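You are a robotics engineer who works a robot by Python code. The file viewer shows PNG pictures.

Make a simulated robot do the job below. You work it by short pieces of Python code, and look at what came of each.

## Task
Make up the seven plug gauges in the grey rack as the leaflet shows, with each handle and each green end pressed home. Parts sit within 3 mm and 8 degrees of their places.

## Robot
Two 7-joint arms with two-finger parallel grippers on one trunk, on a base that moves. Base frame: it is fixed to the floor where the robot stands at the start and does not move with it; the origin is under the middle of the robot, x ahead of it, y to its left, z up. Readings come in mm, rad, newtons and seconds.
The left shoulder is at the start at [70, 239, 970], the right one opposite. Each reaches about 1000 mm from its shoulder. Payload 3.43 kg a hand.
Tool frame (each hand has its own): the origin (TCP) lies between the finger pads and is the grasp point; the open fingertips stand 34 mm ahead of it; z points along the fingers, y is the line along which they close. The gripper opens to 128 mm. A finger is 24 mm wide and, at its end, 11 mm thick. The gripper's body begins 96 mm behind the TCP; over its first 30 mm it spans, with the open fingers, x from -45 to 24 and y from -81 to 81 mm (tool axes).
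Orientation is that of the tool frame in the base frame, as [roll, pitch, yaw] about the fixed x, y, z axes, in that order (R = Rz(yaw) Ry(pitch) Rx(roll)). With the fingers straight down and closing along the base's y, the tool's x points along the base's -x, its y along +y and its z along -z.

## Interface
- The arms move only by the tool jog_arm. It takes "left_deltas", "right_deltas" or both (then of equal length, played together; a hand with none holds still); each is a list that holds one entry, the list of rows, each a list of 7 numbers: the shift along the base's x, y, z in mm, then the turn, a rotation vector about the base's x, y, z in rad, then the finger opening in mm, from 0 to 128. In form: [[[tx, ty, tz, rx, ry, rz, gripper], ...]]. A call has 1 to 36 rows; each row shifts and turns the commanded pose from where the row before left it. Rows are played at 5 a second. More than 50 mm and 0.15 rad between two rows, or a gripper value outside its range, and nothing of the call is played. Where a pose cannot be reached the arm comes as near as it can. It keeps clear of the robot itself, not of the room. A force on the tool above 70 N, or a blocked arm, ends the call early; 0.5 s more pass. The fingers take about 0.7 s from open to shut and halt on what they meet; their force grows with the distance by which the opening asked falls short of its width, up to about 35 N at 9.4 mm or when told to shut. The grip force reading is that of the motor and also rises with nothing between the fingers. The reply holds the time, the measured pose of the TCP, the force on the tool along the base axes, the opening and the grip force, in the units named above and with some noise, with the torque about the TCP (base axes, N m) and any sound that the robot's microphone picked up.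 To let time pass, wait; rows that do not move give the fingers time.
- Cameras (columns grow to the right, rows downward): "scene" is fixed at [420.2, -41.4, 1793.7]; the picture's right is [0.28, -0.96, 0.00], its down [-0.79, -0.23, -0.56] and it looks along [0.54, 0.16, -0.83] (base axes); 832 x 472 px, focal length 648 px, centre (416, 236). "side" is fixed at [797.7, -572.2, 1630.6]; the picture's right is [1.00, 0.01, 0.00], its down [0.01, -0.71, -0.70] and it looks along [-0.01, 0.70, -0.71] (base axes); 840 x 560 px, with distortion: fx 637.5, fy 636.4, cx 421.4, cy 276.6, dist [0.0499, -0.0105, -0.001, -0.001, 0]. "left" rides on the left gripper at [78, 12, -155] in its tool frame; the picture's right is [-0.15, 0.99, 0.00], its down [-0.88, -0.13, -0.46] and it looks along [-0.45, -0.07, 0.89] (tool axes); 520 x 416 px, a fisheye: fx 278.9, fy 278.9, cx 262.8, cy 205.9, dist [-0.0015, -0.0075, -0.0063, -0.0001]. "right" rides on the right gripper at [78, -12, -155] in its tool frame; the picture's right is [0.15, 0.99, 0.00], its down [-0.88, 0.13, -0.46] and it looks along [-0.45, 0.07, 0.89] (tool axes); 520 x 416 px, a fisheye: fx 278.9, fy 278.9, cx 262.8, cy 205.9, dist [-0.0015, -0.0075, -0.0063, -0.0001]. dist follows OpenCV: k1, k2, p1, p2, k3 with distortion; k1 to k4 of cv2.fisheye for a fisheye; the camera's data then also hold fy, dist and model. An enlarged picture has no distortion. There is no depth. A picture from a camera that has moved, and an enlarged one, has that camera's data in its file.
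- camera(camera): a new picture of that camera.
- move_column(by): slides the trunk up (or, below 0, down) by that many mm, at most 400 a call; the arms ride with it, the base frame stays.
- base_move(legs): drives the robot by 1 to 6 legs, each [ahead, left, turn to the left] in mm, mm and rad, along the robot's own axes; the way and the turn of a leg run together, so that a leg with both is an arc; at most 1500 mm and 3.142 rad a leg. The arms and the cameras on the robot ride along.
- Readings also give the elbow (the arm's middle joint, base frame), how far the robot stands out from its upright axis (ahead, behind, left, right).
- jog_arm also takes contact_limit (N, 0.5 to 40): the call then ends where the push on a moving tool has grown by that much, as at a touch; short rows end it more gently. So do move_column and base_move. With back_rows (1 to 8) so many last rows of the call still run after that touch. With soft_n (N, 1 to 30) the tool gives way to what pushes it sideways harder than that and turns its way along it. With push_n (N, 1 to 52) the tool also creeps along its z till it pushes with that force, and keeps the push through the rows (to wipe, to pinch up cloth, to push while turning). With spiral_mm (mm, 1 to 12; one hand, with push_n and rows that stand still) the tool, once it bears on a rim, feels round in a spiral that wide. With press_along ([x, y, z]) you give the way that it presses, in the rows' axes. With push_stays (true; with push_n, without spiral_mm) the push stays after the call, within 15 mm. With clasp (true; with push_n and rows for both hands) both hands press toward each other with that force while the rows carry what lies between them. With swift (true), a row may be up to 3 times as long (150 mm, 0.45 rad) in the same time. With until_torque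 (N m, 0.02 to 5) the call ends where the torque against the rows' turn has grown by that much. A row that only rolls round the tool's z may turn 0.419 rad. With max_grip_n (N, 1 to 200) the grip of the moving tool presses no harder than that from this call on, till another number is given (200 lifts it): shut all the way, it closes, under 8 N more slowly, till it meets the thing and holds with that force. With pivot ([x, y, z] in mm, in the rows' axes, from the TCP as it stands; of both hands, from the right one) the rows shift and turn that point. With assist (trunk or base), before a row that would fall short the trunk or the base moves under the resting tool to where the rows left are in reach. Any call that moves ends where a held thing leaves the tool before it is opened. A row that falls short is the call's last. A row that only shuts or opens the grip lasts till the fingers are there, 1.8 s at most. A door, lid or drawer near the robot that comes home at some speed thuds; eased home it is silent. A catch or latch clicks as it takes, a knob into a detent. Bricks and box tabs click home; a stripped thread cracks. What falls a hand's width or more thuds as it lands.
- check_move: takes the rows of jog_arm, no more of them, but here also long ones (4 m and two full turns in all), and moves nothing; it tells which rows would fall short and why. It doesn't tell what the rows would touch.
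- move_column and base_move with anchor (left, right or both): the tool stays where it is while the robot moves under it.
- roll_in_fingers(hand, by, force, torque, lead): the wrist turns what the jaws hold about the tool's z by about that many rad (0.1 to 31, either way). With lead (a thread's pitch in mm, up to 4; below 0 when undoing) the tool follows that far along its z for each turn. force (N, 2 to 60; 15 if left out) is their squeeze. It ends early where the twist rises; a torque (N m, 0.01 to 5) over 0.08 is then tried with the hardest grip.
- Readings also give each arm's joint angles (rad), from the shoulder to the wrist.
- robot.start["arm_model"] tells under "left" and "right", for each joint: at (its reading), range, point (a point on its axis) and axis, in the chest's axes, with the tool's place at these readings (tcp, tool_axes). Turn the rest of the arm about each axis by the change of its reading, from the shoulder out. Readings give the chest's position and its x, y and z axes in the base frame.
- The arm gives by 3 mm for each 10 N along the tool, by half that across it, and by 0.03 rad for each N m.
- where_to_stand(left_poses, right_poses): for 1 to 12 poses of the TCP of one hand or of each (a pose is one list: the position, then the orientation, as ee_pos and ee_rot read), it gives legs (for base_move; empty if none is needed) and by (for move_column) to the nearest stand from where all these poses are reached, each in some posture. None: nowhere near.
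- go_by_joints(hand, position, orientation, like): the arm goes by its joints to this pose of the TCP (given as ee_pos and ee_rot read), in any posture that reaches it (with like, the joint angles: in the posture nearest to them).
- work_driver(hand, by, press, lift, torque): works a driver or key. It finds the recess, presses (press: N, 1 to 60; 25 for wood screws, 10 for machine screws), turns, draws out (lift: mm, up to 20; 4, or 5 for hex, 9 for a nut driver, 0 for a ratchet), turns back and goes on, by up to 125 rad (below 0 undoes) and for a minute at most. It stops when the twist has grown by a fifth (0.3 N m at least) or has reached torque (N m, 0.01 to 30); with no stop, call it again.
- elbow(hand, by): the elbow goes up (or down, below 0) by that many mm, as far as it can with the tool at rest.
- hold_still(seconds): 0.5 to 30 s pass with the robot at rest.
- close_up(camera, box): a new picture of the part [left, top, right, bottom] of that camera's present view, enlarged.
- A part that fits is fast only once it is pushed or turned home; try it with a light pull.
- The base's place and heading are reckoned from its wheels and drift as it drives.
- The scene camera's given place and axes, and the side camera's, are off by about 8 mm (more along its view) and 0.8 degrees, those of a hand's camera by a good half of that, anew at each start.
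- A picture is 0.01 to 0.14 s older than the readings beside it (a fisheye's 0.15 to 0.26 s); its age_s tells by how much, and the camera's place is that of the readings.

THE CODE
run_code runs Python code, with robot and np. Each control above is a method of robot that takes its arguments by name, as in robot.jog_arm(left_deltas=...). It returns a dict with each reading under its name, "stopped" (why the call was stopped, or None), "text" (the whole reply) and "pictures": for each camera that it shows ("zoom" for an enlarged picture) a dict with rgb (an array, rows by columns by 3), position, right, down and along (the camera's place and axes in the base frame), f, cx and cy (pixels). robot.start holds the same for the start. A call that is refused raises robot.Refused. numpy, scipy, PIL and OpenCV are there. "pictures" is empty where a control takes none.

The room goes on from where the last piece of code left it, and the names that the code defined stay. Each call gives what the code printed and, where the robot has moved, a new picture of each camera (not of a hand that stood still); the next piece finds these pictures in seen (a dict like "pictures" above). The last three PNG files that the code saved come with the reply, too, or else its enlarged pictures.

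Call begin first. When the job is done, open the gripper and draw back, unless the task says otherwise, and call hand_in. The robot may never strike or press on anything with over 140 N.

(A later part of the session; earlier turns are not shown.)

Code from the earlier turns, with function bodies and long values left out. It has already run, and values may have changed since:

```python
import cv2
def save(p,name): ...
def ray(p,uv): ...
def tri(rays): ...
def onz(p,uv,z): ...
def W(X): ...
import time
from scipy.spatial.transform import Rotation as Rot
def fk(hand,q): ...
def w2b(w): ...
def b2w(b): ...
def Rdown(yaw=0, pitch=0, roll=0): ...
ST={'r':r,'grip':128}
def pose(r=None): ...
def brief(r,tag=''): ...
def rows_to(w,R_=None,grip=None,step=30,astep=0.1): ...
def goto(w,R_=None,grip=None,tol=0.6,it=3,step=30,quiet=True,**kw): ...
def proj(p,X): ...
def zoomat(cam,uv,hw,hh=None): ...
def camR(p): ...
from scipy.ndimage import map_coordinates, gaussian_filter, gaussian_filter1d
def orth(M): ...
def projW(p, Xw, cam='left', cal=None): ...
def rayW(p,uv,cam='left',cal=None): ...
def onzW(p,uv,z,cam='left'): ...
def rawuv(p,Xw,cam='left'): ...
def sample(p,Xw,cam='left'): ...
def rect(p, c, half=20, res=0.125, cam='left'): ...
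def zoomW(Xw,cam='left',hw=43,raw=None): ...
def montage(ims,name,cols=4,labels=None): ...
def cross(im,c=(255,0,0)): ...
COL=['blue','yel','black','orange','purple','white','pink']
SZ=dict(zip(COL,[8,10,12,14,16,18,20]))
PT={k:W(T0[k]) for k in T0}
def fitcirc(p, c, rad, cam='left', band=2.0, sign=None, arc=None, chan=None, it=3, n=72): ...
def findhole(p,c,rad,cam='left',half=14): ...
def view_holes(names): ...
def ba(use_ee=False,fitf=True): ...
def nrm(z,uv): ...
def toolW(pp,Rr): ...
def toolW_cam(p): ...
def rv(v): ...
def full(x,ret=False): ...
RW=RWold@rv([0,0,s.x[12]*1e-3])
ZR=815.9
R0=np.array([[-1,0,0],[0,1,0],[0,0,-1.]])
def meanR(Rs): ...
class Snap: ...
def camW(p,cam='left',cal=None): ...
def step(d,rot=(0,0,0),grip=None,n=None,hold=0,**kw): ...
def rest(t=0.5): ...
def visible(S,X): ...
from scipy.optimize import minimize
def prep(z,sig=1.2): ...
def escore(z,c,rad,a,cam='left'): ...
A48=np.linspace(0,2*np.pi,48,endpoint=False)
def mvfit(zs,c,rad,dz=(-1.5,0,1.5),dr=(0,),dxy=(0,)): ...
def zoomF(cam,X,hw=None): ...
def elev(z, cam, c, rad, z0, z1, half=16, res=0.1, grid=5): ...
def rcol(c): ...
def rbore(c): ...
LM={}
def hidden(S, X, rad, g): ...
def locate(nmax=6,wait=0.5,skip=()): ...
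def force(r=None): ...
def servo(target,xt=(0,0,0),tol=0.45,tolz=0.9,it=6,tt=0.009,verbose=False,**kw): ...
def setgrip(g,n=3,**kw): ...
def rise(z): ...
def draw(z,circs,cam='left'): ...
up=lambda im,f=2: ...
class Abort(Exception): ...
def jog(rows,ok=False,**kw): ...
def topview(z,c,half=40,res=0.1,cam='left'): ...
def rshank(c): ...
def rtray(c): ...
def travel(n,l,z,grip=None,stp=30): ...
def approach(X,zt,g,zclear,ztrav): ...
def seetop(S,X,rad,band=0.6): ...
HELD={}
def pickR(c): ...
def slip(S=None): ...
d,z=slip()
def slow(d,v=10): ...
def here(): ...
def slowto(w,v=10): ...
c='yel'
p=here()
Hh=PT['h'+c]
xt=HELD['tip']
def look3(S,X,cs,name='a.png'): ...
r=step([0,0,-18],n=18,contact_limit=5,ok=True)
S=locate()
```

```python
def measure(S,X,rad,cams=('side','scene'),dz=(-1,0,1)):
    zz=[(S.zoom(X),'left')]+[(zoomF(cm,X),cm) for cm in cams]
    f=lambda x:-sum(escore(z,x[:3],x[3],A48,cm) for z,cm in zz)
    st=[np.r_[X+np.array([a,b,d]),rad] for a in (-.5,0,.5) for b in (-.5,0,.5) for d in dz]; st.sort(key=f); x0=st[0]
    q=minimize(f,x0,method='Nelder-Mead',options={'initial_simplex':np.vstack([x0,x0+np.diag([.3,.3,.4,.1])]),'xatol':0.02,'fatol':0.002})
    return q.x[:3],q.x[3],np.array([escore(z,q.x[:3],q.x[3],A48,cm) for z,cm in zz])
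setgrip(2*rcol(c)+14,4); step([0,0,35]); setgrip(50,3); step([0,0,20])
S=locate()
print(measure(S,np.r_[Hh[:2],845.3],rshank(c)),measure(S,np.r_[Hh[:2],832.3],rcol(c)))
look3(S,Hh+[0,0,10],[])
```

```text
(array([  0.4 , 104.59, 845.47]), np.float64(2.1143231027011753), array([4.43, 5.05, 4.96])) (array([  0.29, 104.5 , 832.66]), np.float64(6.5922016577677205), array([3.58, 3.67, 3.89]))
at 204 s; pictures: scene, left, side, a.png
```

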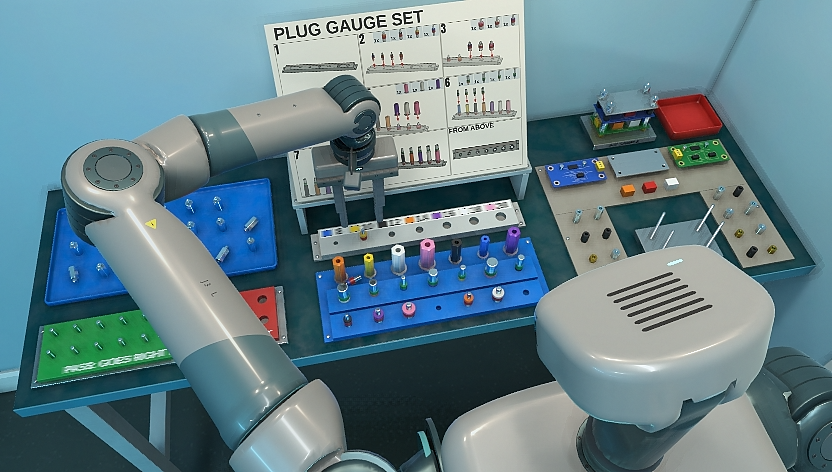

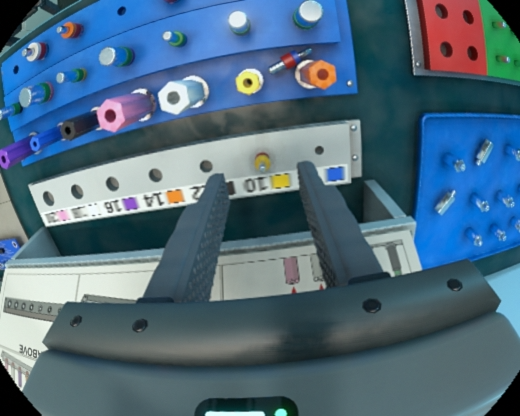

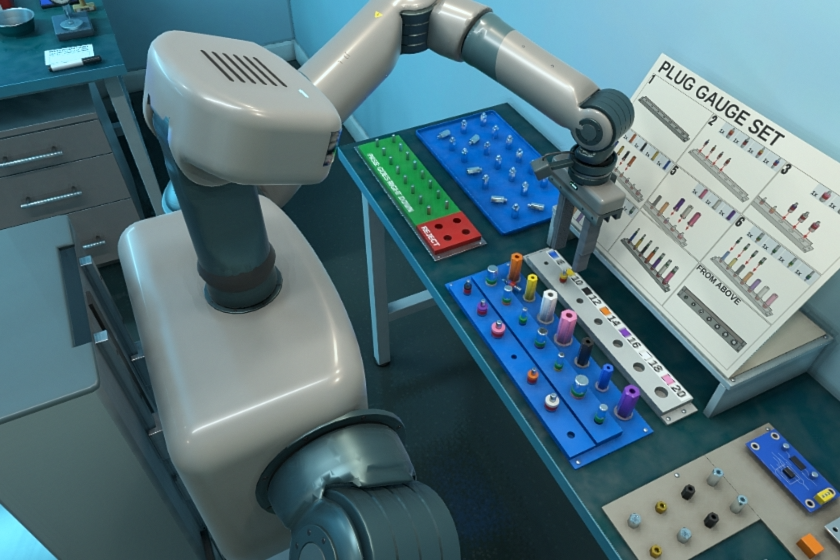

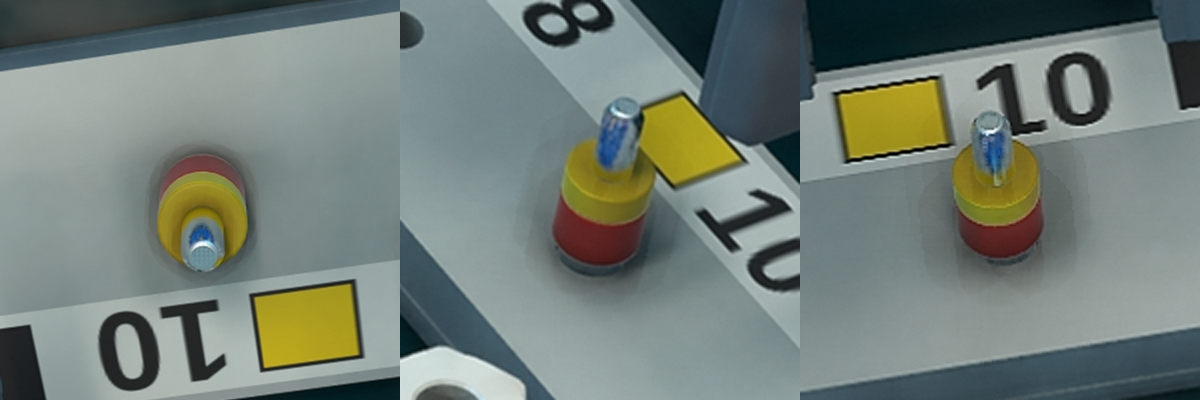

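```python
RK={'yel':np.array([0.4,104.59,845.47])}
LM['Syel']=(RK['yel'],2.1)
def carryR(c):
    LM['tR'+c]=(np.r_[-165.35,PT['R'+c][1],812.0],rtray(c))
    step([0,0,12],n=6,contact_limit=12)
    p=here(); slowto([p[0],p[1],925]); slowto([0,p[1],925])
    Hh=PT['h'+c]; slowto([0,p[1],908]); slowto([0,Hh[1],908]); slowto([0,Hh[1],HELD['tip'][2]+ZR+8]); rest(.3)
    d,z=slip()
    if np.linalg.norm(d)>0.7: raise Abort('shifted')
def placeR(c):
    Hh=PT['h'+c]; LM.pop('h'+c,None); xt=HELD['tip']
    S=servo(Hh+[0,0,2.0],xt,tol=0.42,it=8)
    r=step([0,0,-17],n=17,contact_limit=5,ok=True)
    S=locate(); tip=S.world(xt); print('tip',tip,'F',force(),bool(r['stopped']))
    if tip[2]>806: look3(S,Hh+[0,0,10],[]); raise Abort('not down')
    setgrip(2*rcol(c)+14,4); step([0,0,35]); step([0,0,20],grip=50)
    S=locate(); X,rd,sc=measure(S,np.r_[Hh[:2],845.3],rshank(c)); print(c,'stands',X,rd,sc); RK[c]=X; LM['S'+c]=(X,rd)
    return S
for c in ('black','orange'):
    pickR(c); carryR(c); S=placeR(c)
save(zoomF('side',PT['hblack']+[0,0,10]),'a.png')
```

```text
servo: err [-0.21  0.12  0.42] tilt [ 0.06  0.06 -0.36] its 1 n 6 0.06
servo: err [ 0.44  0.01 -0.48] tilt [ 0.01  0.09 -0.37] its 1 n 4 0.03
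gripped w [-165.73  156.2   852.3 ] rot(deg) [-0.03  0.17 -0.39] F [-0.36  0.18  0.4 ] M [ 0.02 -0.01 -0.01] open 13.0 gf 35.0 stop None
top [-0.69 -0.16  8.78] tip [-0.77 -0.16 49.78] 2.44 0.9444444444444444
Traceback (most recent call last):
  File "code31", line 21, in <module>
    pickR(c); carryR(c); S=placeR(c)
              ~~~~~~^^^
  File "code31", line 8, in carryR
    Hh=PT['h'+c]; slowto([0,p[1],908]); slowto([0,Hh[1],908]); slowto([0,Hh[1],HELD['tip'][2]+ZR+8]); rest(.3)
                                                                                                      ~~~~^^^^
  File "code18", line 3, in rest
    r=robot.hold_still(seconds=t); ST['r']=r; return r
Refused: 0.3 is not a number from 0.5 to 30
at 228 s; pictures: scene, left, side, 1198_zoom.png, 1199_zoom.png, 1200_zoom.png
```

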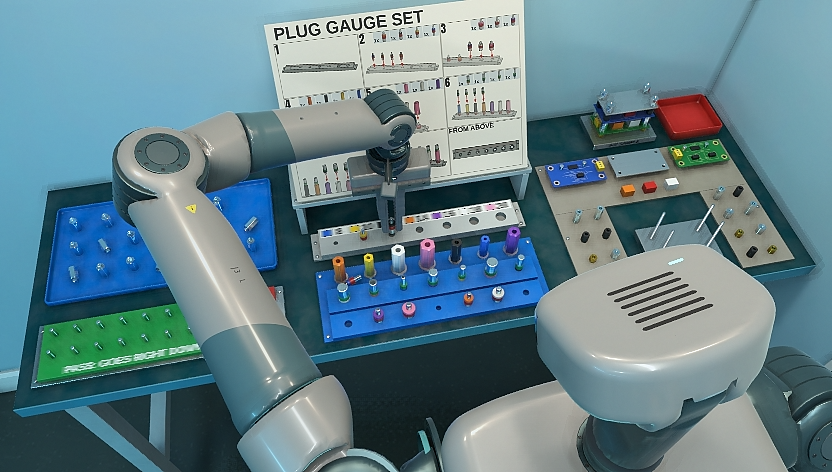

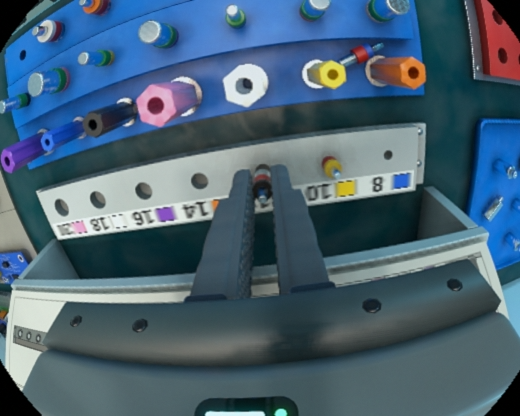

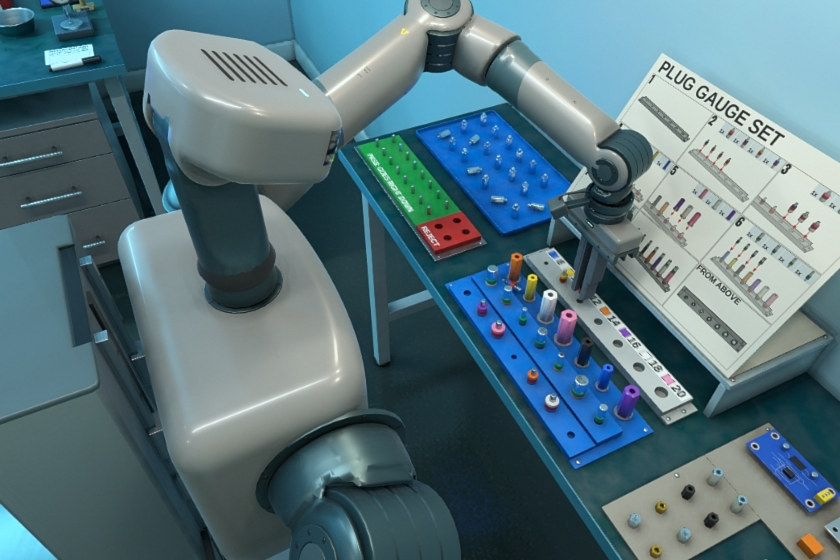

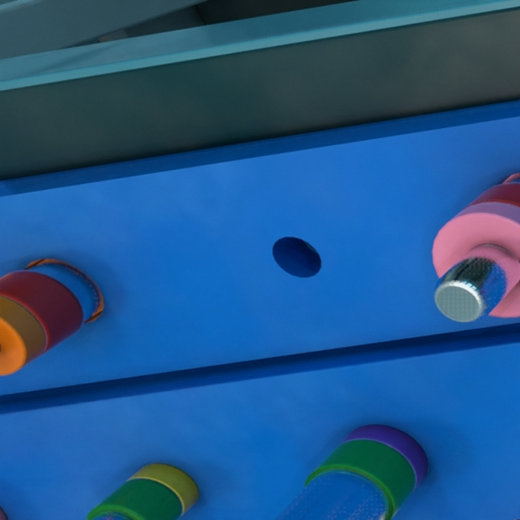

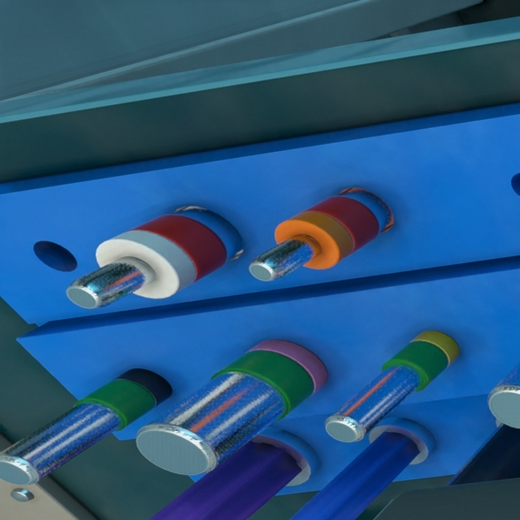

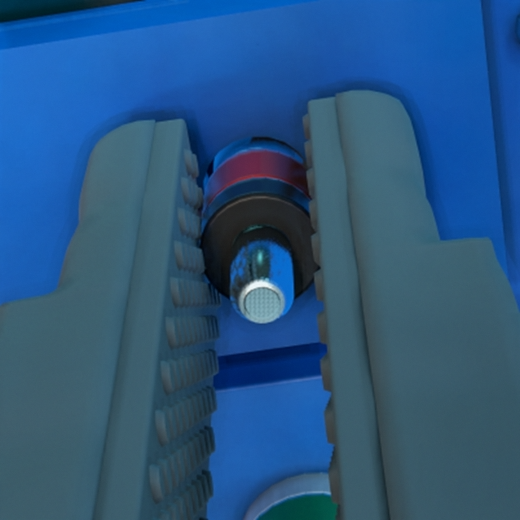

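```python
def rest(t=0.5):
    r=robot.hold_still(seconds=max(0.5,t)); ST['r']=r; return r
rest(); d,z=slip(); assert np.linalg.norm(d)<0.7
S=placeR('black')
c='orange'; pickR(c); carryR(c); S=placeR(c)
save(zoomF('side',PT['hblack']+[0,0,10]),'a.png')
```

```text
shift in fingers [ 0.01 -0.03  0.  ] 2.44 0.81 open 13.0
servo: err [-0.24  0.34  0.07] tilt [ 0.06  0.21 -0.39] its 1 n 6 0.07
tip [  0.34  51.83 804.58] F [-0.14 -0.72 -0.1 ] True
black stands [  0.27  51.93 845.48] 2.5142643527465305 [4.4  5.63 5.25]
servo: err [-0.43  0.62  0.24] tilt [-0.17 -0.35  0.02] its 2 n 6 0.03
servo: err [-0.35  0.46 -0.36] tilt [-0.21 -0.34 -0.02] its 0 n 6 0.03
gripped w [-163.55  -52.12  852.9 ] rot(deg) [-0.26 -0.23 -0.05] F [-0.67  0.    1.4 ] M [ 0.    0.03 -0.01] open 15.1 gf 35.1 stop None
top [ 0.17 -0.25  8.63] tip [ 0.33 -0.25 49.63] 2.84 0.7361111111111112
time: 257.0
left_ee_pos: [1097.9, 69.8, 925.5]
left_ee_rot: [-3.138, 0.004, -2.675]
left_contact_force: [0.0, -0.4, -0.7]
left_moment: [-0.03, 0.01, 0.02]
left_opening: 0.0
left_grip_force: 27.4
left_joint angles: [1.883, 0.264, -1.881, 1.712, 1.841, -1.309, 1.354]
left_elbow: [862.5, 301.2, 1234.7]
right_ee_pos: [951.7, -408.1, 486.7]
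right_ee_rot: [-2.933, 0.086, -2.496]
right_contact_force: [-0.2, -0.4, -0.6]
right_moment: [0.01, 0.02, 0.0]
right_opening: 128.0
right_grip_force: 0.1
right_joint angles: [-0.597, 0.26, -0.009, 2.155, 0.0, -1.454, 0.01]
right_elbow: [632.2, -575.4, 757.8]
left joints allow a turn about the tool's z of: [4.363, -2.094]
trunk travel left (down, up): [-599.0, 341.0]
robot x, y, heading: [591.3, -198.9, 0.482]
stands out: [620.0, 299.0, 391.0, 433.0]
chest position: [591.7, -201.8, 1117.6]
chest axes: [[0.8868, 0.4622, -0.002], [-0.4622, 0.8868, 0.0006], [0.002, 0.0004, 1.0]]
stopped in row 18 (left hand): the held thing left the tool; the commanded pose is now the measured one
Traceback (most recent call last):
  File "code31", line 7, in carryR
    p=here(); slowto([p[0],p[1],925]); slowto([0,p[1],925])
                                       ~~~~~~^^^^^^^^^^^^^^
  File "code28", line 10, in slowto
    def slowto(w,v=10): return slow(np.array(w,float)-here(),v)
                               ~~~~^^^^^^^^^^^^^^^^^^^^^^^^^^^^
  File "code28", line 8, in slow
    return jog([list(RW@d*x)+[0,0,0,ST['grip']] for x in w])
  File "code26", line 10, in jog
    print(r['text']); raise Abort(r['stopped'])
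                      ^^^^^^^^^^^^^^^^^^^^^^^^^
Abort: stopped in row 18 (left hand): the held thing left the tool; the commanded pose is now the measured one
at 257 s; pictures: scene, left, side, 1296_zoom.png, 1297_zoom.png, 1298_zoom.png
```

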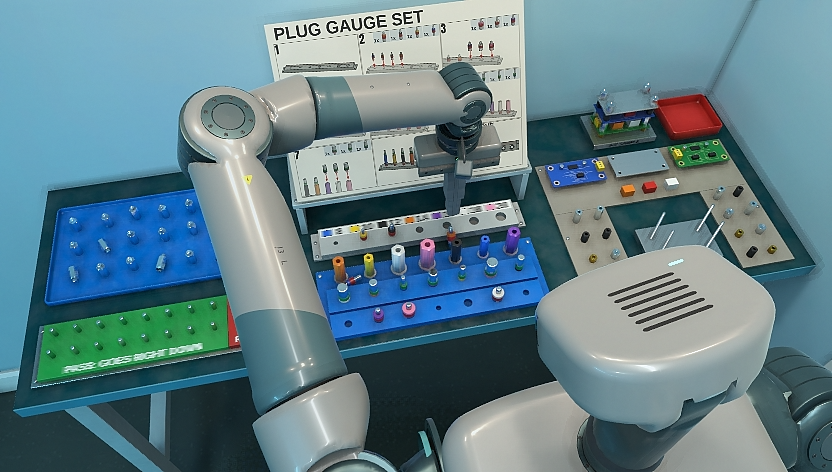

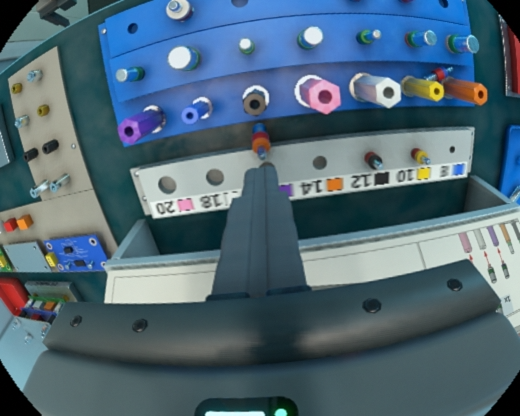

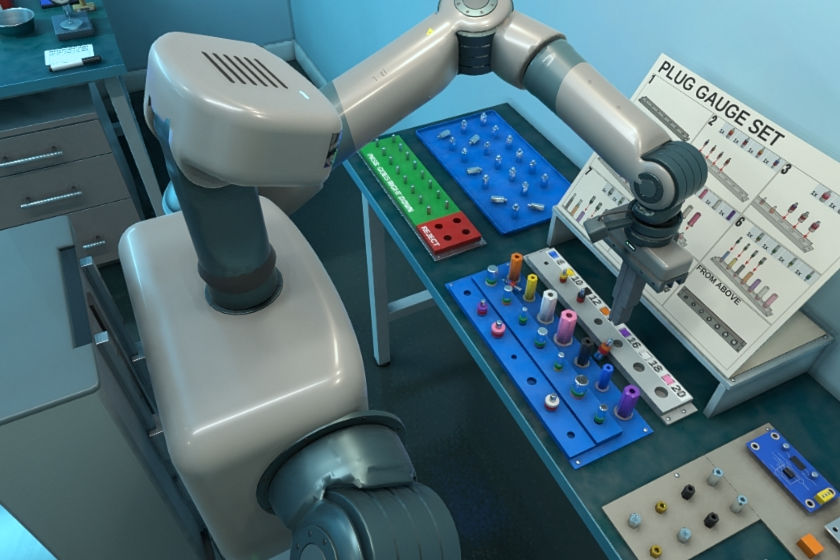

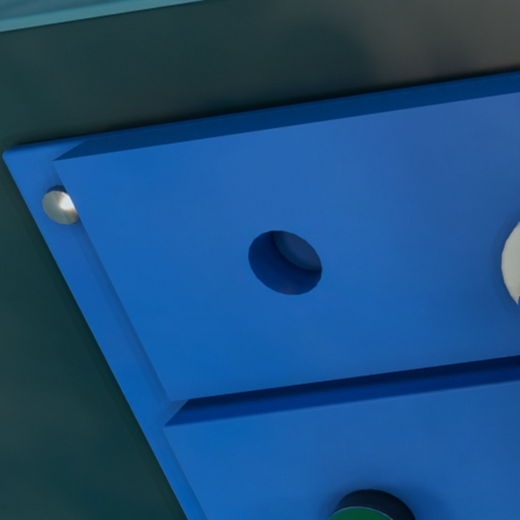

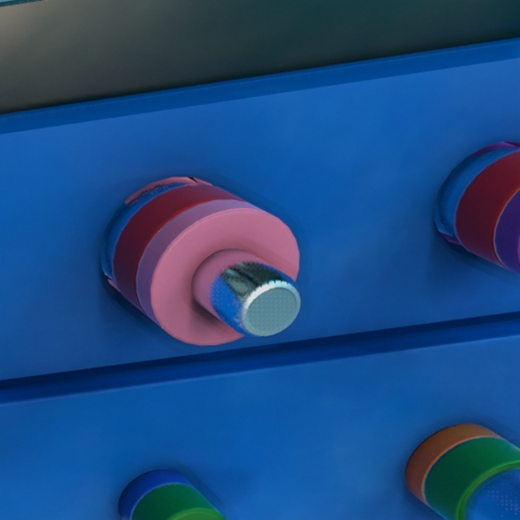

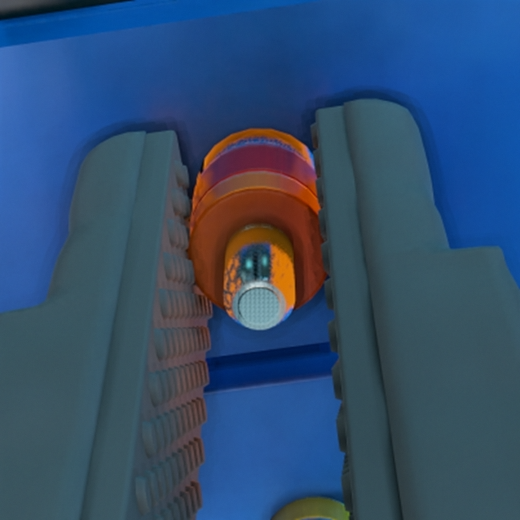

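```python
brief(ST['r']); setgrip(70,4)
S=locate(); print(S.used,S.err,S.p)
Xf=np.array([-27,-52,815.])
z1=S.zoom(Xf,hw=43); zsd=zoomF('side',Xf); zsc=zoomF('scene',Xf)
montage([z1['rgb'],zsd['rgb'][20:540,160:680],zsc['rgb'][:,156:676]],'a.png',3)
```

```text
w [-21.25 -52.69 925.5 ] rot(deg) [-0.21 -0.23 -0.04] F [-0.18 -0.36 -0.7 ] M [-0.02  0.02  0.02] open 0.0 gf 27.4 stop stopped in row 18 (left hand): the held thing left the tool; the commanded pose is now the measured one
['hpurple', 'Hpink', 'Hblue', 'Gyel', 'Gpink', 'Gpurple'] 0.042980020263429945 [-21.76 -53.69 924.65]
at 259 s; pictures: scene, left, side, a.png
```

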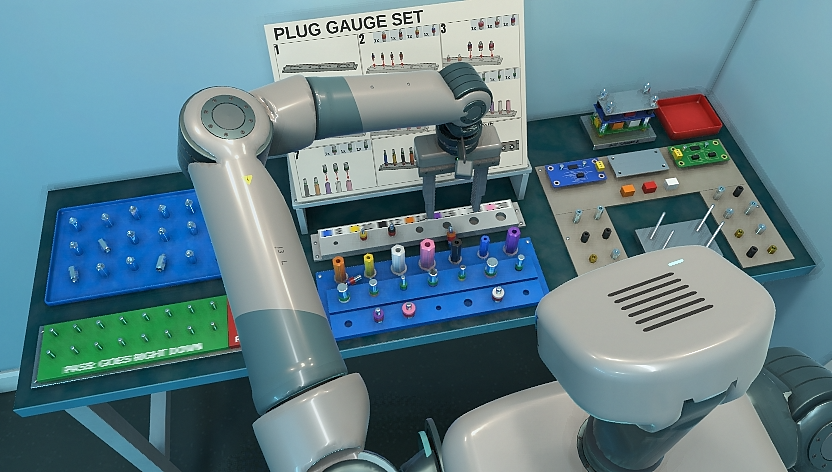

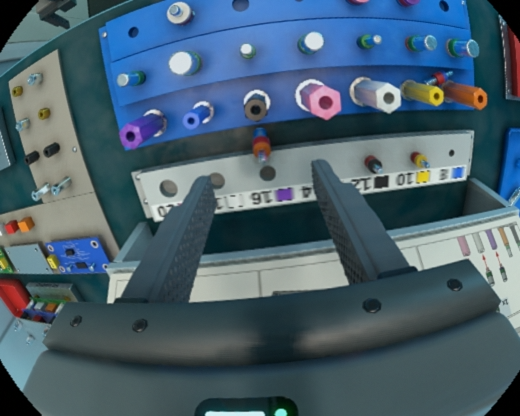

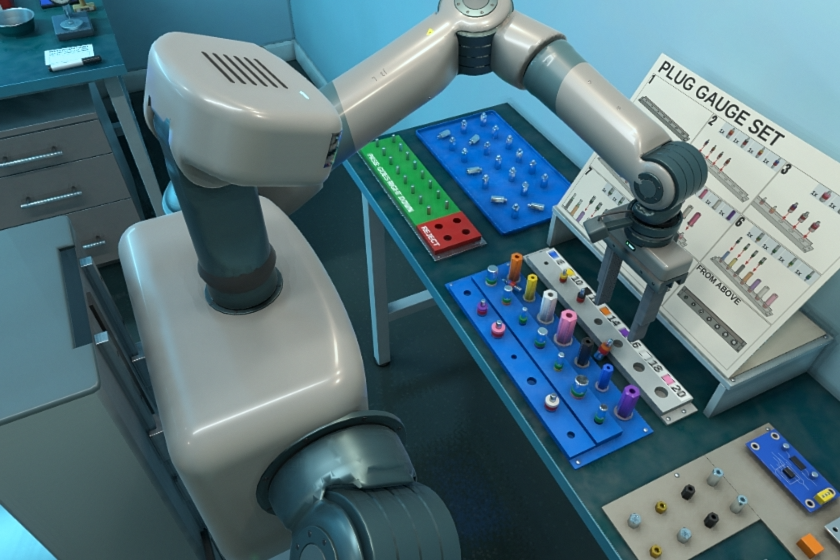

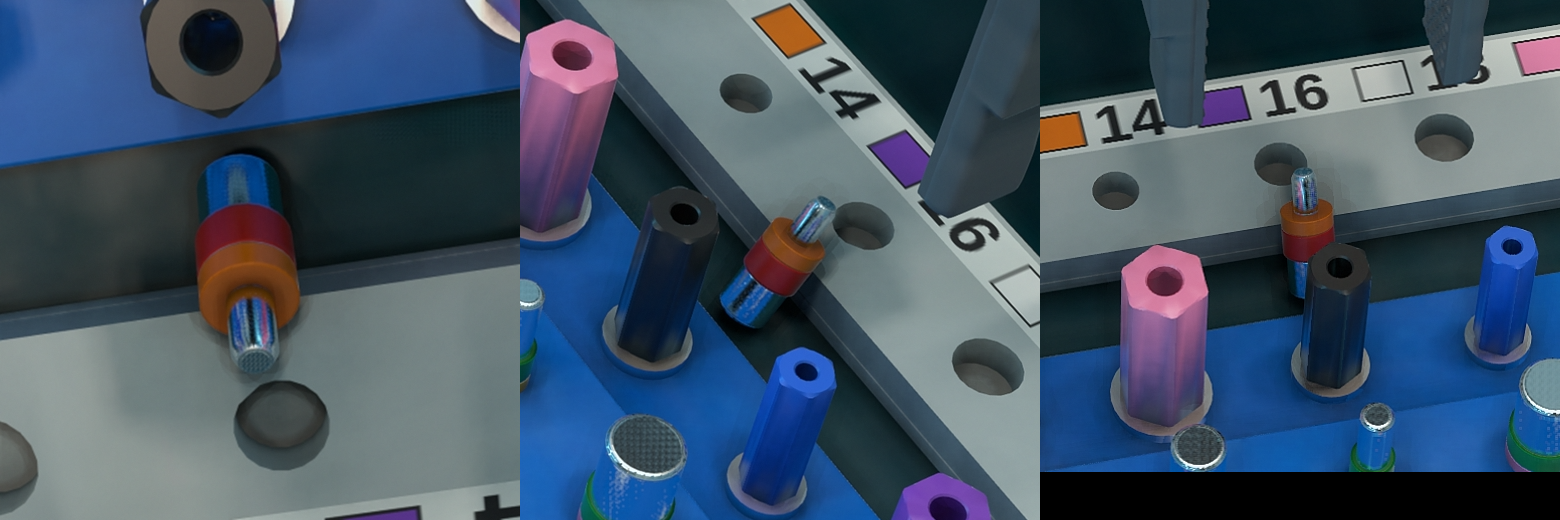

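```python
def modelR(c):
    d=SZ[c]; rc={'blue':6.15,'yel':6.55}.get(c,rcol(c)); rs=rshank(c)
    # circles: (s from the pin end, radius, kind); kind: top face / band / lower rim
    return dict(circ=[(41,rs,'top'),(28,rc-0.1,'top'),(23,rc,'band'),(14,rc,'band'),(0.8,d/2,'band')],cyl=[(1,13,d/2),(14.5,27.5,rc),(30,39,rs+0.8)])
def basis(a):
    u=np.cross(a,[0,1,0.1]); u/=np.linalg.norm(u); return u,np.cross(a,u)
def medges(M,B,a,o):
    u,v=basis(a); P=[];Tn=[]
    for s_,rad,kind in M['circ']:
        Cc=B+a*s_; w=o-Cc; ph=np.arctan2(w@v,w@u)
        an=ph+(np.linspace(-np.pi,np.pi,36,endpoint=False) if (kind=='top' and w@a>0) else np.linspace(-1.3,1.3,18))
        U=np.outer(np.cos(an),u)+np.outer(np.sin(an),v); P.append(Cc+rad*U); Tn.append(np.cross(a,U))
    for s0,s1_,rad in M['cyl']:
        ss=np.linspace(s0,s1_,10); t=np.cross(a,o-B); t/=np.linalg.norm(t)
        for sg in (1,-1): P.append(B+np.outer(ss,a)+sg*rad*t); Tn.append(np.tile(a,(10,1)))
    return np.vstack(P),np.vstack(Tn)
def mscore(z,cam,M,B,a):
    Gx,Gy=prep(z); P,Tn=medges(M,B,a,camW(z,cam)[0])
    uv=projW(z,P,cam); t=projW(z,P+Tn*0.1,cam)-uv; t/=np.linalg.norm(t,axis=1)[:,None]+1e-9
    g=np.stack([map_coordinates(Gx[k],[uv[:,1],uv[:,0]],order=1)*t[:,1]-map_coordinates(Gy[k],[uv[:,1],uv[:,0]],order=1)*t[:,0] for k in range(3)])
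    return np.sqrt(np.linalg.norm(g,axis=0)).mean()
def fitmodel(zz,M,B,Tp,L=41,tries=8,sig=0.5):
    def un(x):
        a=x[3:]-x[:3]; a/=np.linalg.norm(a); mid=(x[3:]+x[:3])/2; return mid-a*L/2,a
    f=lambda x:-sum(mscore(z,cm,M,*un(x)) for z,cm in zz)+0.01*(np.linalg.norm(x[3:]-x[:3])-L)**2
    x0=np.r_[B,Tp]; rng=np.random.default_rng(0); res=[]
    for i in range(tries):
        x=x0+(rng.normal(0,sig,6) if i else 0)
        q=minimize(f,x,method='Nelder-Mead',options={'initial_simplex':np.vstack([x,x+np.eye(6)*0.6]),'xatol':0.03,'fatol':0.003,'maxfev':500}); res.append(q)
        if i==tries//2: x0=min(res,key=lambda q:q.fun).x
    q=min(res,key=lambda q:q.fun); B,a=un(q.x); return B,a,-q.fun/len(zz)
def overlay(zz,M,B,a,name='a.png',half=130,f=1.6):
    ims=[]
    for z,cm in zz:
        P,_=medges(M,B,a,camW(z,cm)[0]); uv=projW(z,P,cm); c0=projW(z,B+a*20,cm)[0]
        hf=half*(1.5 if cm=='left' else 0.8); sc=2*half*f/(2*hf)
        A=np.array([[sc,0,half*f-sc*c0[0]],[0,sc,half*f-sc*c0[1]]]); im=cv2.warpAffine(z['rgb'],A,(int(2*half*f),)*2,flags=cv2.INTER_CUBIC)
        for q in uv@A[:,:2].T+A[:,2]: cv2.circle(im,(int(round(q[0])),int(round(q[1]))),0,(0,255,0),2)
        ims.append(im)
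    montage(ims,name,3)
Tp,e=tri([rayW(z1,(255,360)),rayW(zsd,(463,224),'side'),rayW(zsc,(420,174),'scene')]); print(Tp,e)
Cc,e=tri([rayW(z1,(250,293)),rayW(zsd,(442,257),'side'),rayW(zsc,(423,212),'scene')]); print(Cc,e)
a=(Tp-Cc)/np.linalg.norm(Tp-Cc); zz=[(z1,'left'),(zsd,'side'),(zsc,'scene')]
t0=time.time(); M=modelR('orange'); B,a,sc=fitmodel(zz,M,Tp-41*a,Tp,sig=1.0,tries=12); print(B,a,sc,np.degrees(np.arccos(a[2])),time.time()-t0)
overlay(zz,M,B,a)
print('rack front edge',onzW(z1,(400,277),ZR),onzW(z1,(100,322),ZR))
```

```text
[-19.95 -53.73 837.67] [np.float64(0.5272371046672334), np.float64(0.3773105910231564), np.float64(0.3240180228493)]
[-26.09 -53.92 826.69] [np.float64(0.8227409863486772), np.float64(1.238699666498419), np.float64(0.491095280851274)]
[-38.58 -53.94 801.71] [0.47 0.01 0.88] 3.547483271860447 28.09198001843419 14.566014051437378
rack front edge [-22.71 -29.16 815.9 ] [-22.54 -79.37 815.9 ]
at 259 s; pictures: a.png
```

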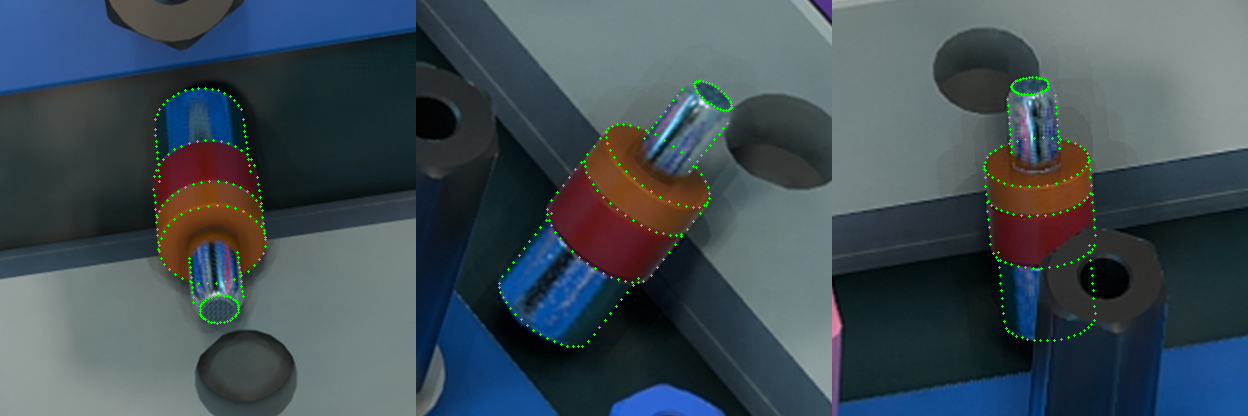

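```python
LM.pop('Hblack',None)
Xg=np.array([-25,-53.8,0]); goto([Xg[0],Xg[1],880],grip=34,it=0)
S=servo([Xg[0],Xg[1],880],tol=0.9,tolz=1.2,it=3)
r=step([0,0,854-S.p[2]],contact_limit=5)
S=servo([Xg[0],Xg[1],852],tol=0.5,tolz=0.6,it=5)
r=setgrip(0,8,max_grip_n=16); brief(r,'gripped'); S=locate()
Bt,at=S.tool(B),a@S.R
r=step([0,0,22],n=8,contact_limit=10); S=locate()
def refit(S,M,Bt,at,tries=4,sig=0.4):
    Bw=S.world(Bt); aw=S.R@at; mid=Bw+aw*20
    zz=[(S.zoom(mid),'left'),(zoomF('side',mid),'side'),(zoomF('scene',mid),'scene')]
    B2,a2,sc=fitmodel(zz,M,Bw,Bw+41*aw,tries=tries,sig=sig); overlay(zz,M,B2,a2)
    print('world',B2,a2,'tool',S.tool(B2),a2@S.R,'was',Bt,at,round(sc,2)); return S.tool(B2),a2@S.R
Bt2,at2=refit(S,M,Bt,at); brief(ST['r'])
```

```text
servo: err [-0.12 -0.51 -0.31] tilt [-0.1  -0.13  0.01] its 1 n 6 0.04
servo: err [ 0.14 -0.4  -0.4 ] tilt [-0.07 -0.09  0.04] its 1 n 6 0.02
gripped w [-25.1  -53.22 853.1 ] rot(deg) [ 0.03  0.06 -0.04] F [ 0.27  0.09 -0.5 ] M [0.04 0.05 0.01] open 15.3 gf 13.2 stop None
world [-37.9  -53.16 824.73] [0.46 0.   0.89] tool [13.33 -0.2  50.53] [-0.46  0.   -0.89] was [13.33 -1.01 50.91] [-0.47  0.01 -0.88] 3.11
 w [-23.84 -52.28 874.8 ] rot(deg) [ 0.03  0.06 -0.04] F [ 0.13 -0.85 -0.8 ] M [ 0.02 -0.   -0.01] open 15.3 gf 13.4 stop None
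at 271 s; pictures: scene, left, side, a.png
```

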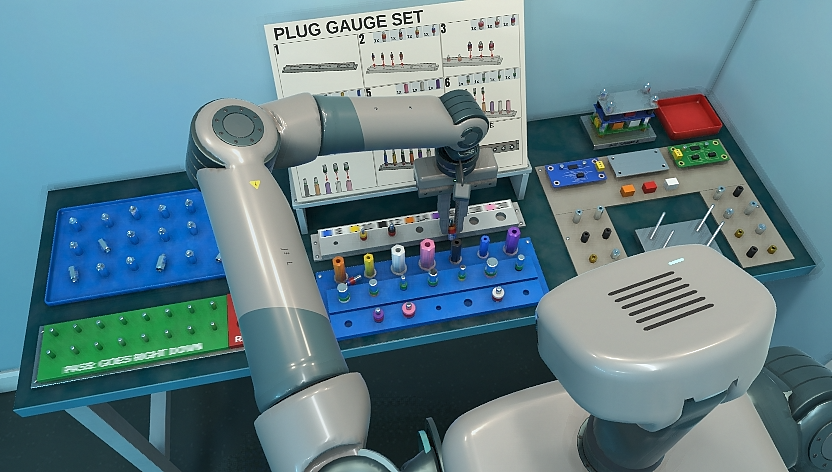

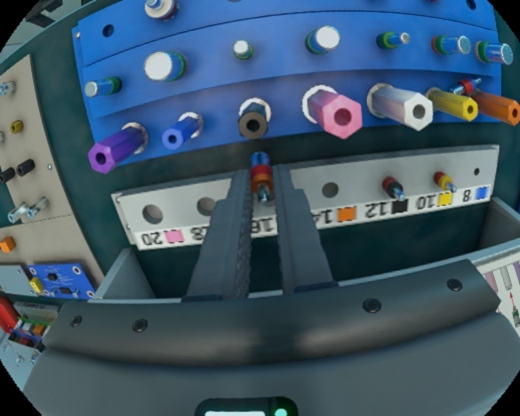

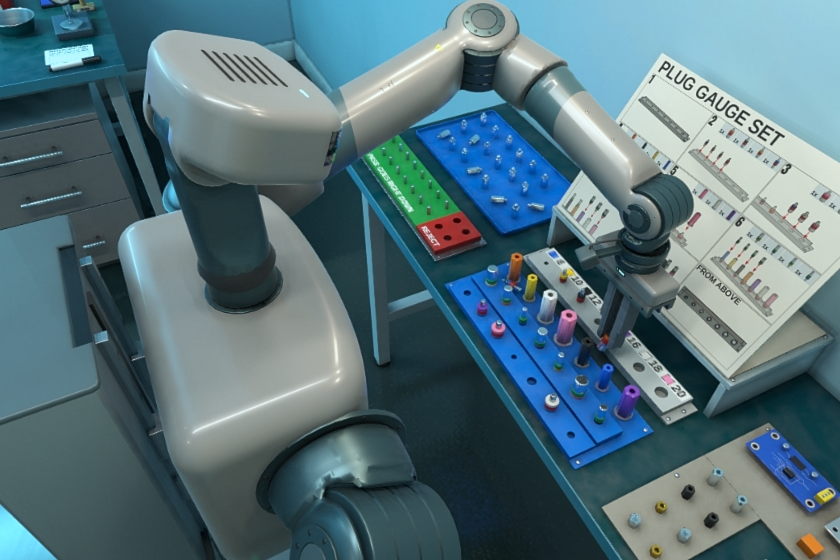

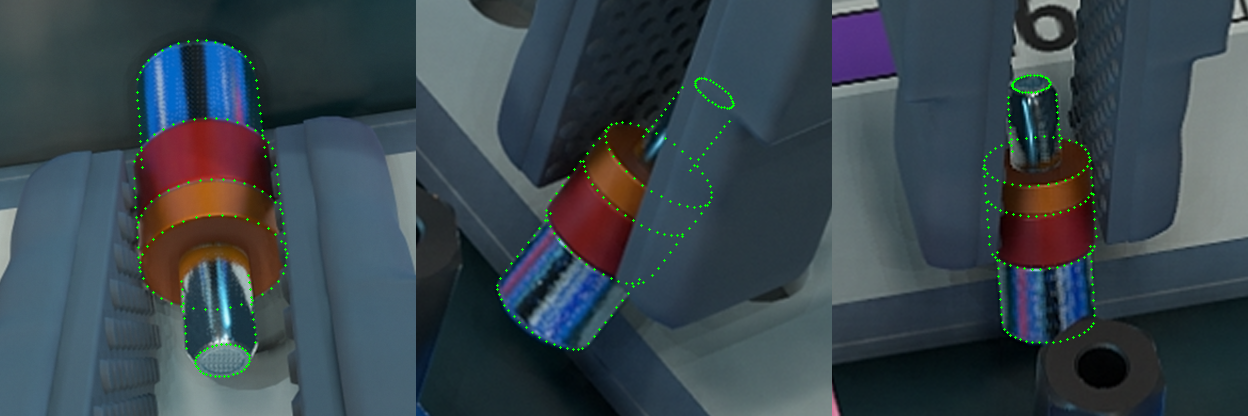

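```python
def movept(xt,target,Rt,S=None,v=8,w=0.06,**kw):
    # carry the tool-fixed point xt on a straight line to target while the tool turns to Rt (work frame)
    p,R_=(S.p,S.R) if S is not None else toolW(*pose())
    xt=np.array(xt,float); X0=p+R_@xt; rot=Rot.from_matrix(Rt@R_.T).as_rotvec(); d=np.array(target,float)-X0
    n=int(np.clip(max(np.ceil(np.linalg.norm(d)/v),np.ceil(np.linalg.norm(rot)/w)),1,36)); rows=[]; prev=p
    for i in range(1,n+1):
        pi=X0+d*i/n-rv(rot*i/n)@R_@xt; rows.append(list(RW@(pi-prev))+list(RW@rot/n)+[ST['grip']]); prev=pi
    return jog(rows,**kw)
def upright(R_,at):
    a=R_@at; ax=np.cross(a,[0,0,1.]); s_=np.linalg.norm(ax)
    return rv(ax/s_*np.arctan2(s_,a[2]))@R_ if s_>1e-9 else R_
def servoR(target,xt,Rt,tol=0.42,tolz=0.8,it=8,tt=0.01,**kw):
    target=np.array(target,float)
    for i in range(it+1):
        S=locate(**kw); e=target-S.world(xt); t=Rot.from_matrix(S.R@Rt.T).as_rotvec(); ok=np.linalg.norm(t)<tt
        if (np.hypot(*e[:2])<tol and abs(e[2])<tolz and ok) or i==it: break
        rot=np.zeros(3) if ok else -t*(0.6 if np.linalg.norm(t)<0.02 else 1)
        d=e-np.cross(rot,S.R@np.array(xt,float)); step(d*(1 if np.linalg.norm(d)>2 else 0.7),rot)
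    print('servo: err',e,'rot',np.degrees(t),'its',i,S.used,round(S.err,2)); return S
c='orange'; Hh=PT['h'+c]
Rt=upright(S.R,at2)
movept(Bt2,[-15,-53,828],rv(Rot.from_matrix(Rt@S.R.T).as_rotvec()*0.6)@S.R,S)
movept(Bt2,[0,-40,826],Rt)
movept(Bt2,[0,0,824],Rt)
LM.pop('h'+c,None)
S=servoR(Hh+[0,0,5],Bt2,Rt,tol=0.7,it=3)
Bt3,at3=refit(S,M,Bt2,at2)
```

```text
servo: err [ 0.35 -0.07  0.08] rot [ 0.38 -0.06  0.1 ] its 2 ['Sblack', 'hpurple', 'Hpink', 'Hwhite', 'Syel', 'hwhite'] 0.04
world [ -0.3    0.05 820.89] [-0.01 -0.01  1.  ] tool [13.25 -0.23 50.5 ] [-0.45  0.   -0.89] was [13.33 -0.2  50.53] [-0.46  0.   -0.89] 2.78
at 278 s; pictures: scene, left, side, a.png
```

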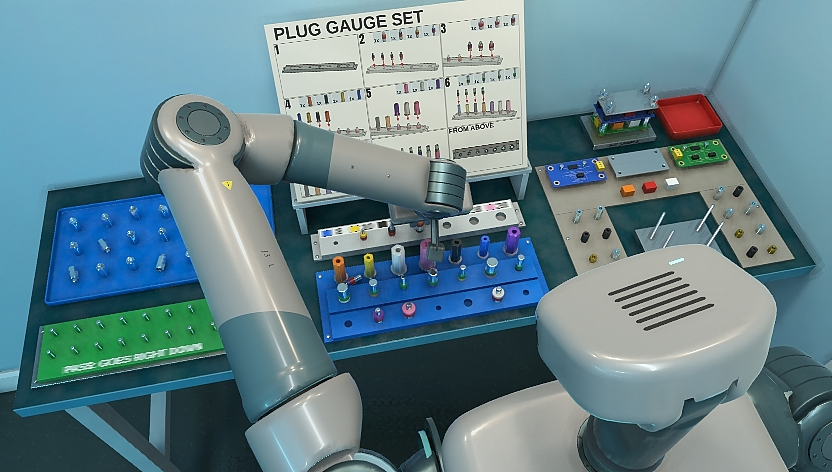

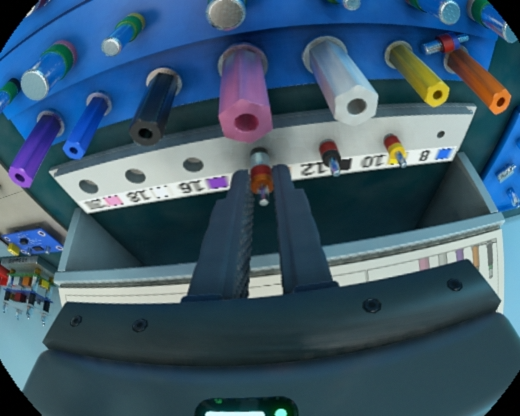

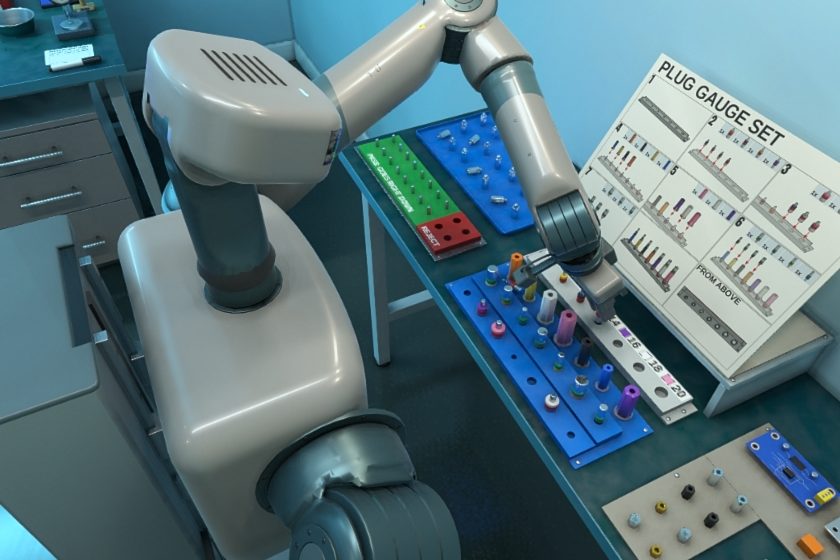

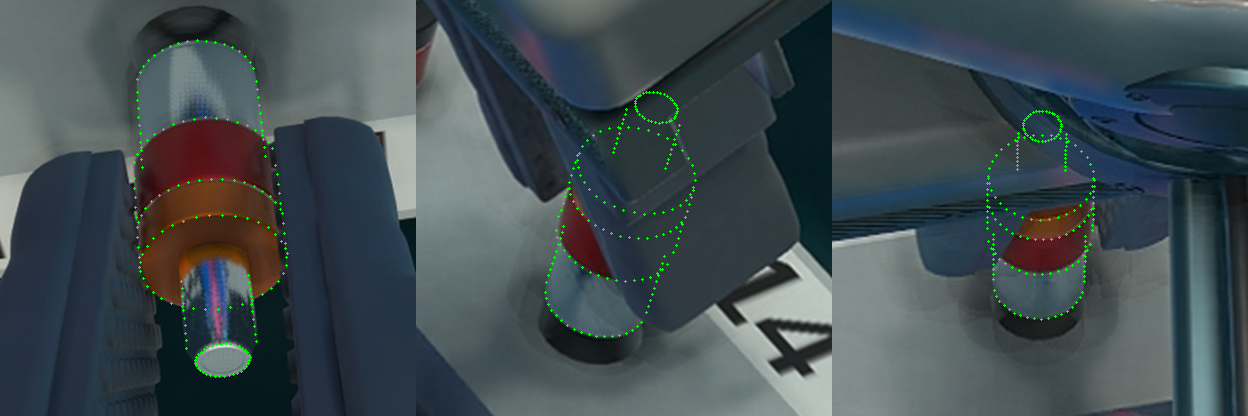

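```python
Bt=(Bt2+Bt3)/2; at=(at2+at3)/np.linalg.norm(at2+at3); Rt=upright(S.R,at)
S=servoR(Hh+[0,0,1.8],Bt,Rt,tol=0.4)
r=step([0,0,-16],n=16,contact_limit=4,ok=True)
S=locate(); tip=S.world(Bt); print('tip',tip,'F',force(),r['stopped'])
if tip[2]<806.5:
    setgrip(2*rcol(c)+14,5); step([0,0,40]); movept([0,0,0],[0,0,915],R0,v=20,w=0.1); setgrip(50,3)
    S=locate(); X,rd,sc=measure(S,np.r_[Hh[:2],845.3],rshank(c)); print(c,'stands',X,rd,sc); RK[c]=X; LM['S'+c]=(X,rd)
look3(S,Hh+[0,0,10],[])
```

```text
servo: err [-0.35 -0.14  0.42] rot [ 0.33 -0.22 -0.01] its 7 ['Sblack', 'hpurple', 'Hpink', 'Hwhite', 'Syel', 'hwhite'] 0.05
tip [ -0.13  -0.18 805.32] F [ 0.76 -0.94 -0.6 ] stopped in row 16 (left hand): the force on the tool changed by as much as was asked; the commanded pose now lies on the row's line, as far along as the tool got
orange stands [  0.06  -0.27 845.58] 2.9676747073302474 [4.46 6.17 5.14]
at 295 s; pictures: scene, left, side, a.png
```

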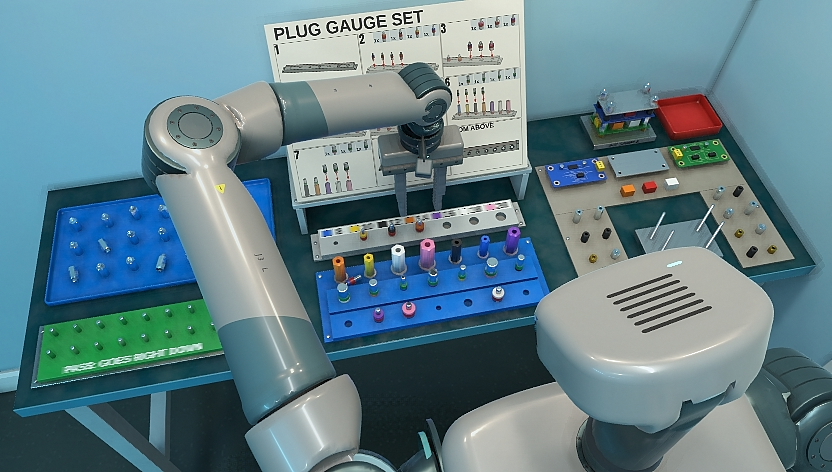

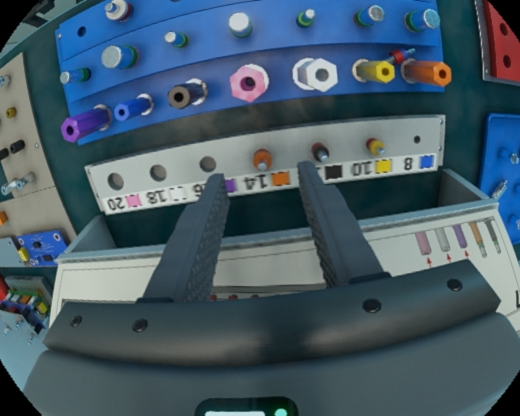

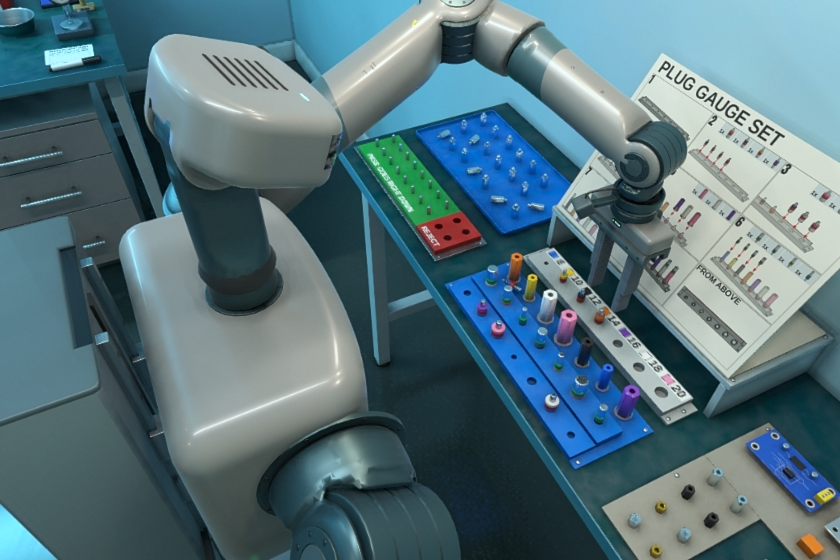

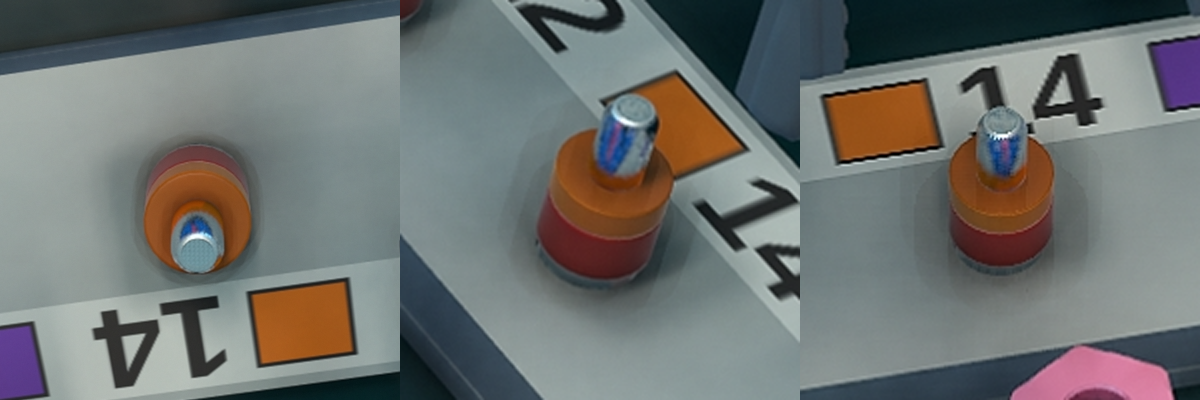

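```python
def AF(c): return 14+1.5*COL.index(c)
def rfl(c): return 10.1+0.875*COL.index(c)
def HL(c): return 51.8+2*COL.index(c)
LM['tRorange']=(np.r_[-165.35,PT['Rorange'][1],812.0],rtray('orange'))
travel(-40,104,925,grip=60); S=locate()
for k in ('Hyel','Horange'):
    X,rd,sc=measure(S,PT[k],rbore(k[1:]),dz=(0,)); print(k,X,rd,sc); PT[k][:2]=X[:2]
def pickH(c,fn=16,depth=32):
    X=PT['H'+c]; LM.pop('H'+c,None); zt=X[2]-depth+34
    approach(X,zt,AF(c)+15,X[2]+42,925)
    r=setgrip(0,8,max_grip_n=fn); brief(r,'gripped'); S=locate()
    ct,rd,q,z=seetop(S,X,rbore(c),0.4); top=S.tool(ct); tip=S.tool(ct-[0,0,HL(c)]); tip[1]=top[1]
    HELD.update(c=c,top=top,tip=tip,rad=rbore(c)); print('top',top,'tip',tip,round(rd,2),q); return z
z0=pickH('yel')
step([0,0,20],n=10,contact_limit=8); step([0,0,20],n=4); S=locate(); d,z=slip(S)
montage([z['rgb'],zoomF('side',[-69,110,825])['rgb'][20:540,160:680],zoomF('scene',[-69,110,825])['rgb'][:,156:676]],'a.png',3)
```

```text
Hyel [-69.25 104.24 856.68] 3.1939972875488962 [4.63 7.01 7.04]
Horange [-68.79 156.47 860.65] 3.9741976454497507 [4.4  6.78 6.22]
servo: err [-0.3   0.49 -1.13] tilt [ 0.03 -0.03  0.16] its 0 n 6 0.05
servo: err [0.34 0.41 0.27] tilt [ 0.01 -0.05  0.11] its 1 n 6 0.03
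gripped w [-69.23 103.7  859.1 ] rot(deg) [-0.09 -0.11  0.01] F [ 0.04 -0.36 -0.1 ] M [-0.   -0.01 -0.02] open 14.9 gf 13.5 stop None
top [-0.58 -0.22  1.83] tip [-0.43 -0.22 55.63] 3.34 0.75
shift in fingers [ 0.07  0.02 -0.  ] 3.3 0.78 open 14.9
at 312 s; pictures: scene, left, side, a.png
```

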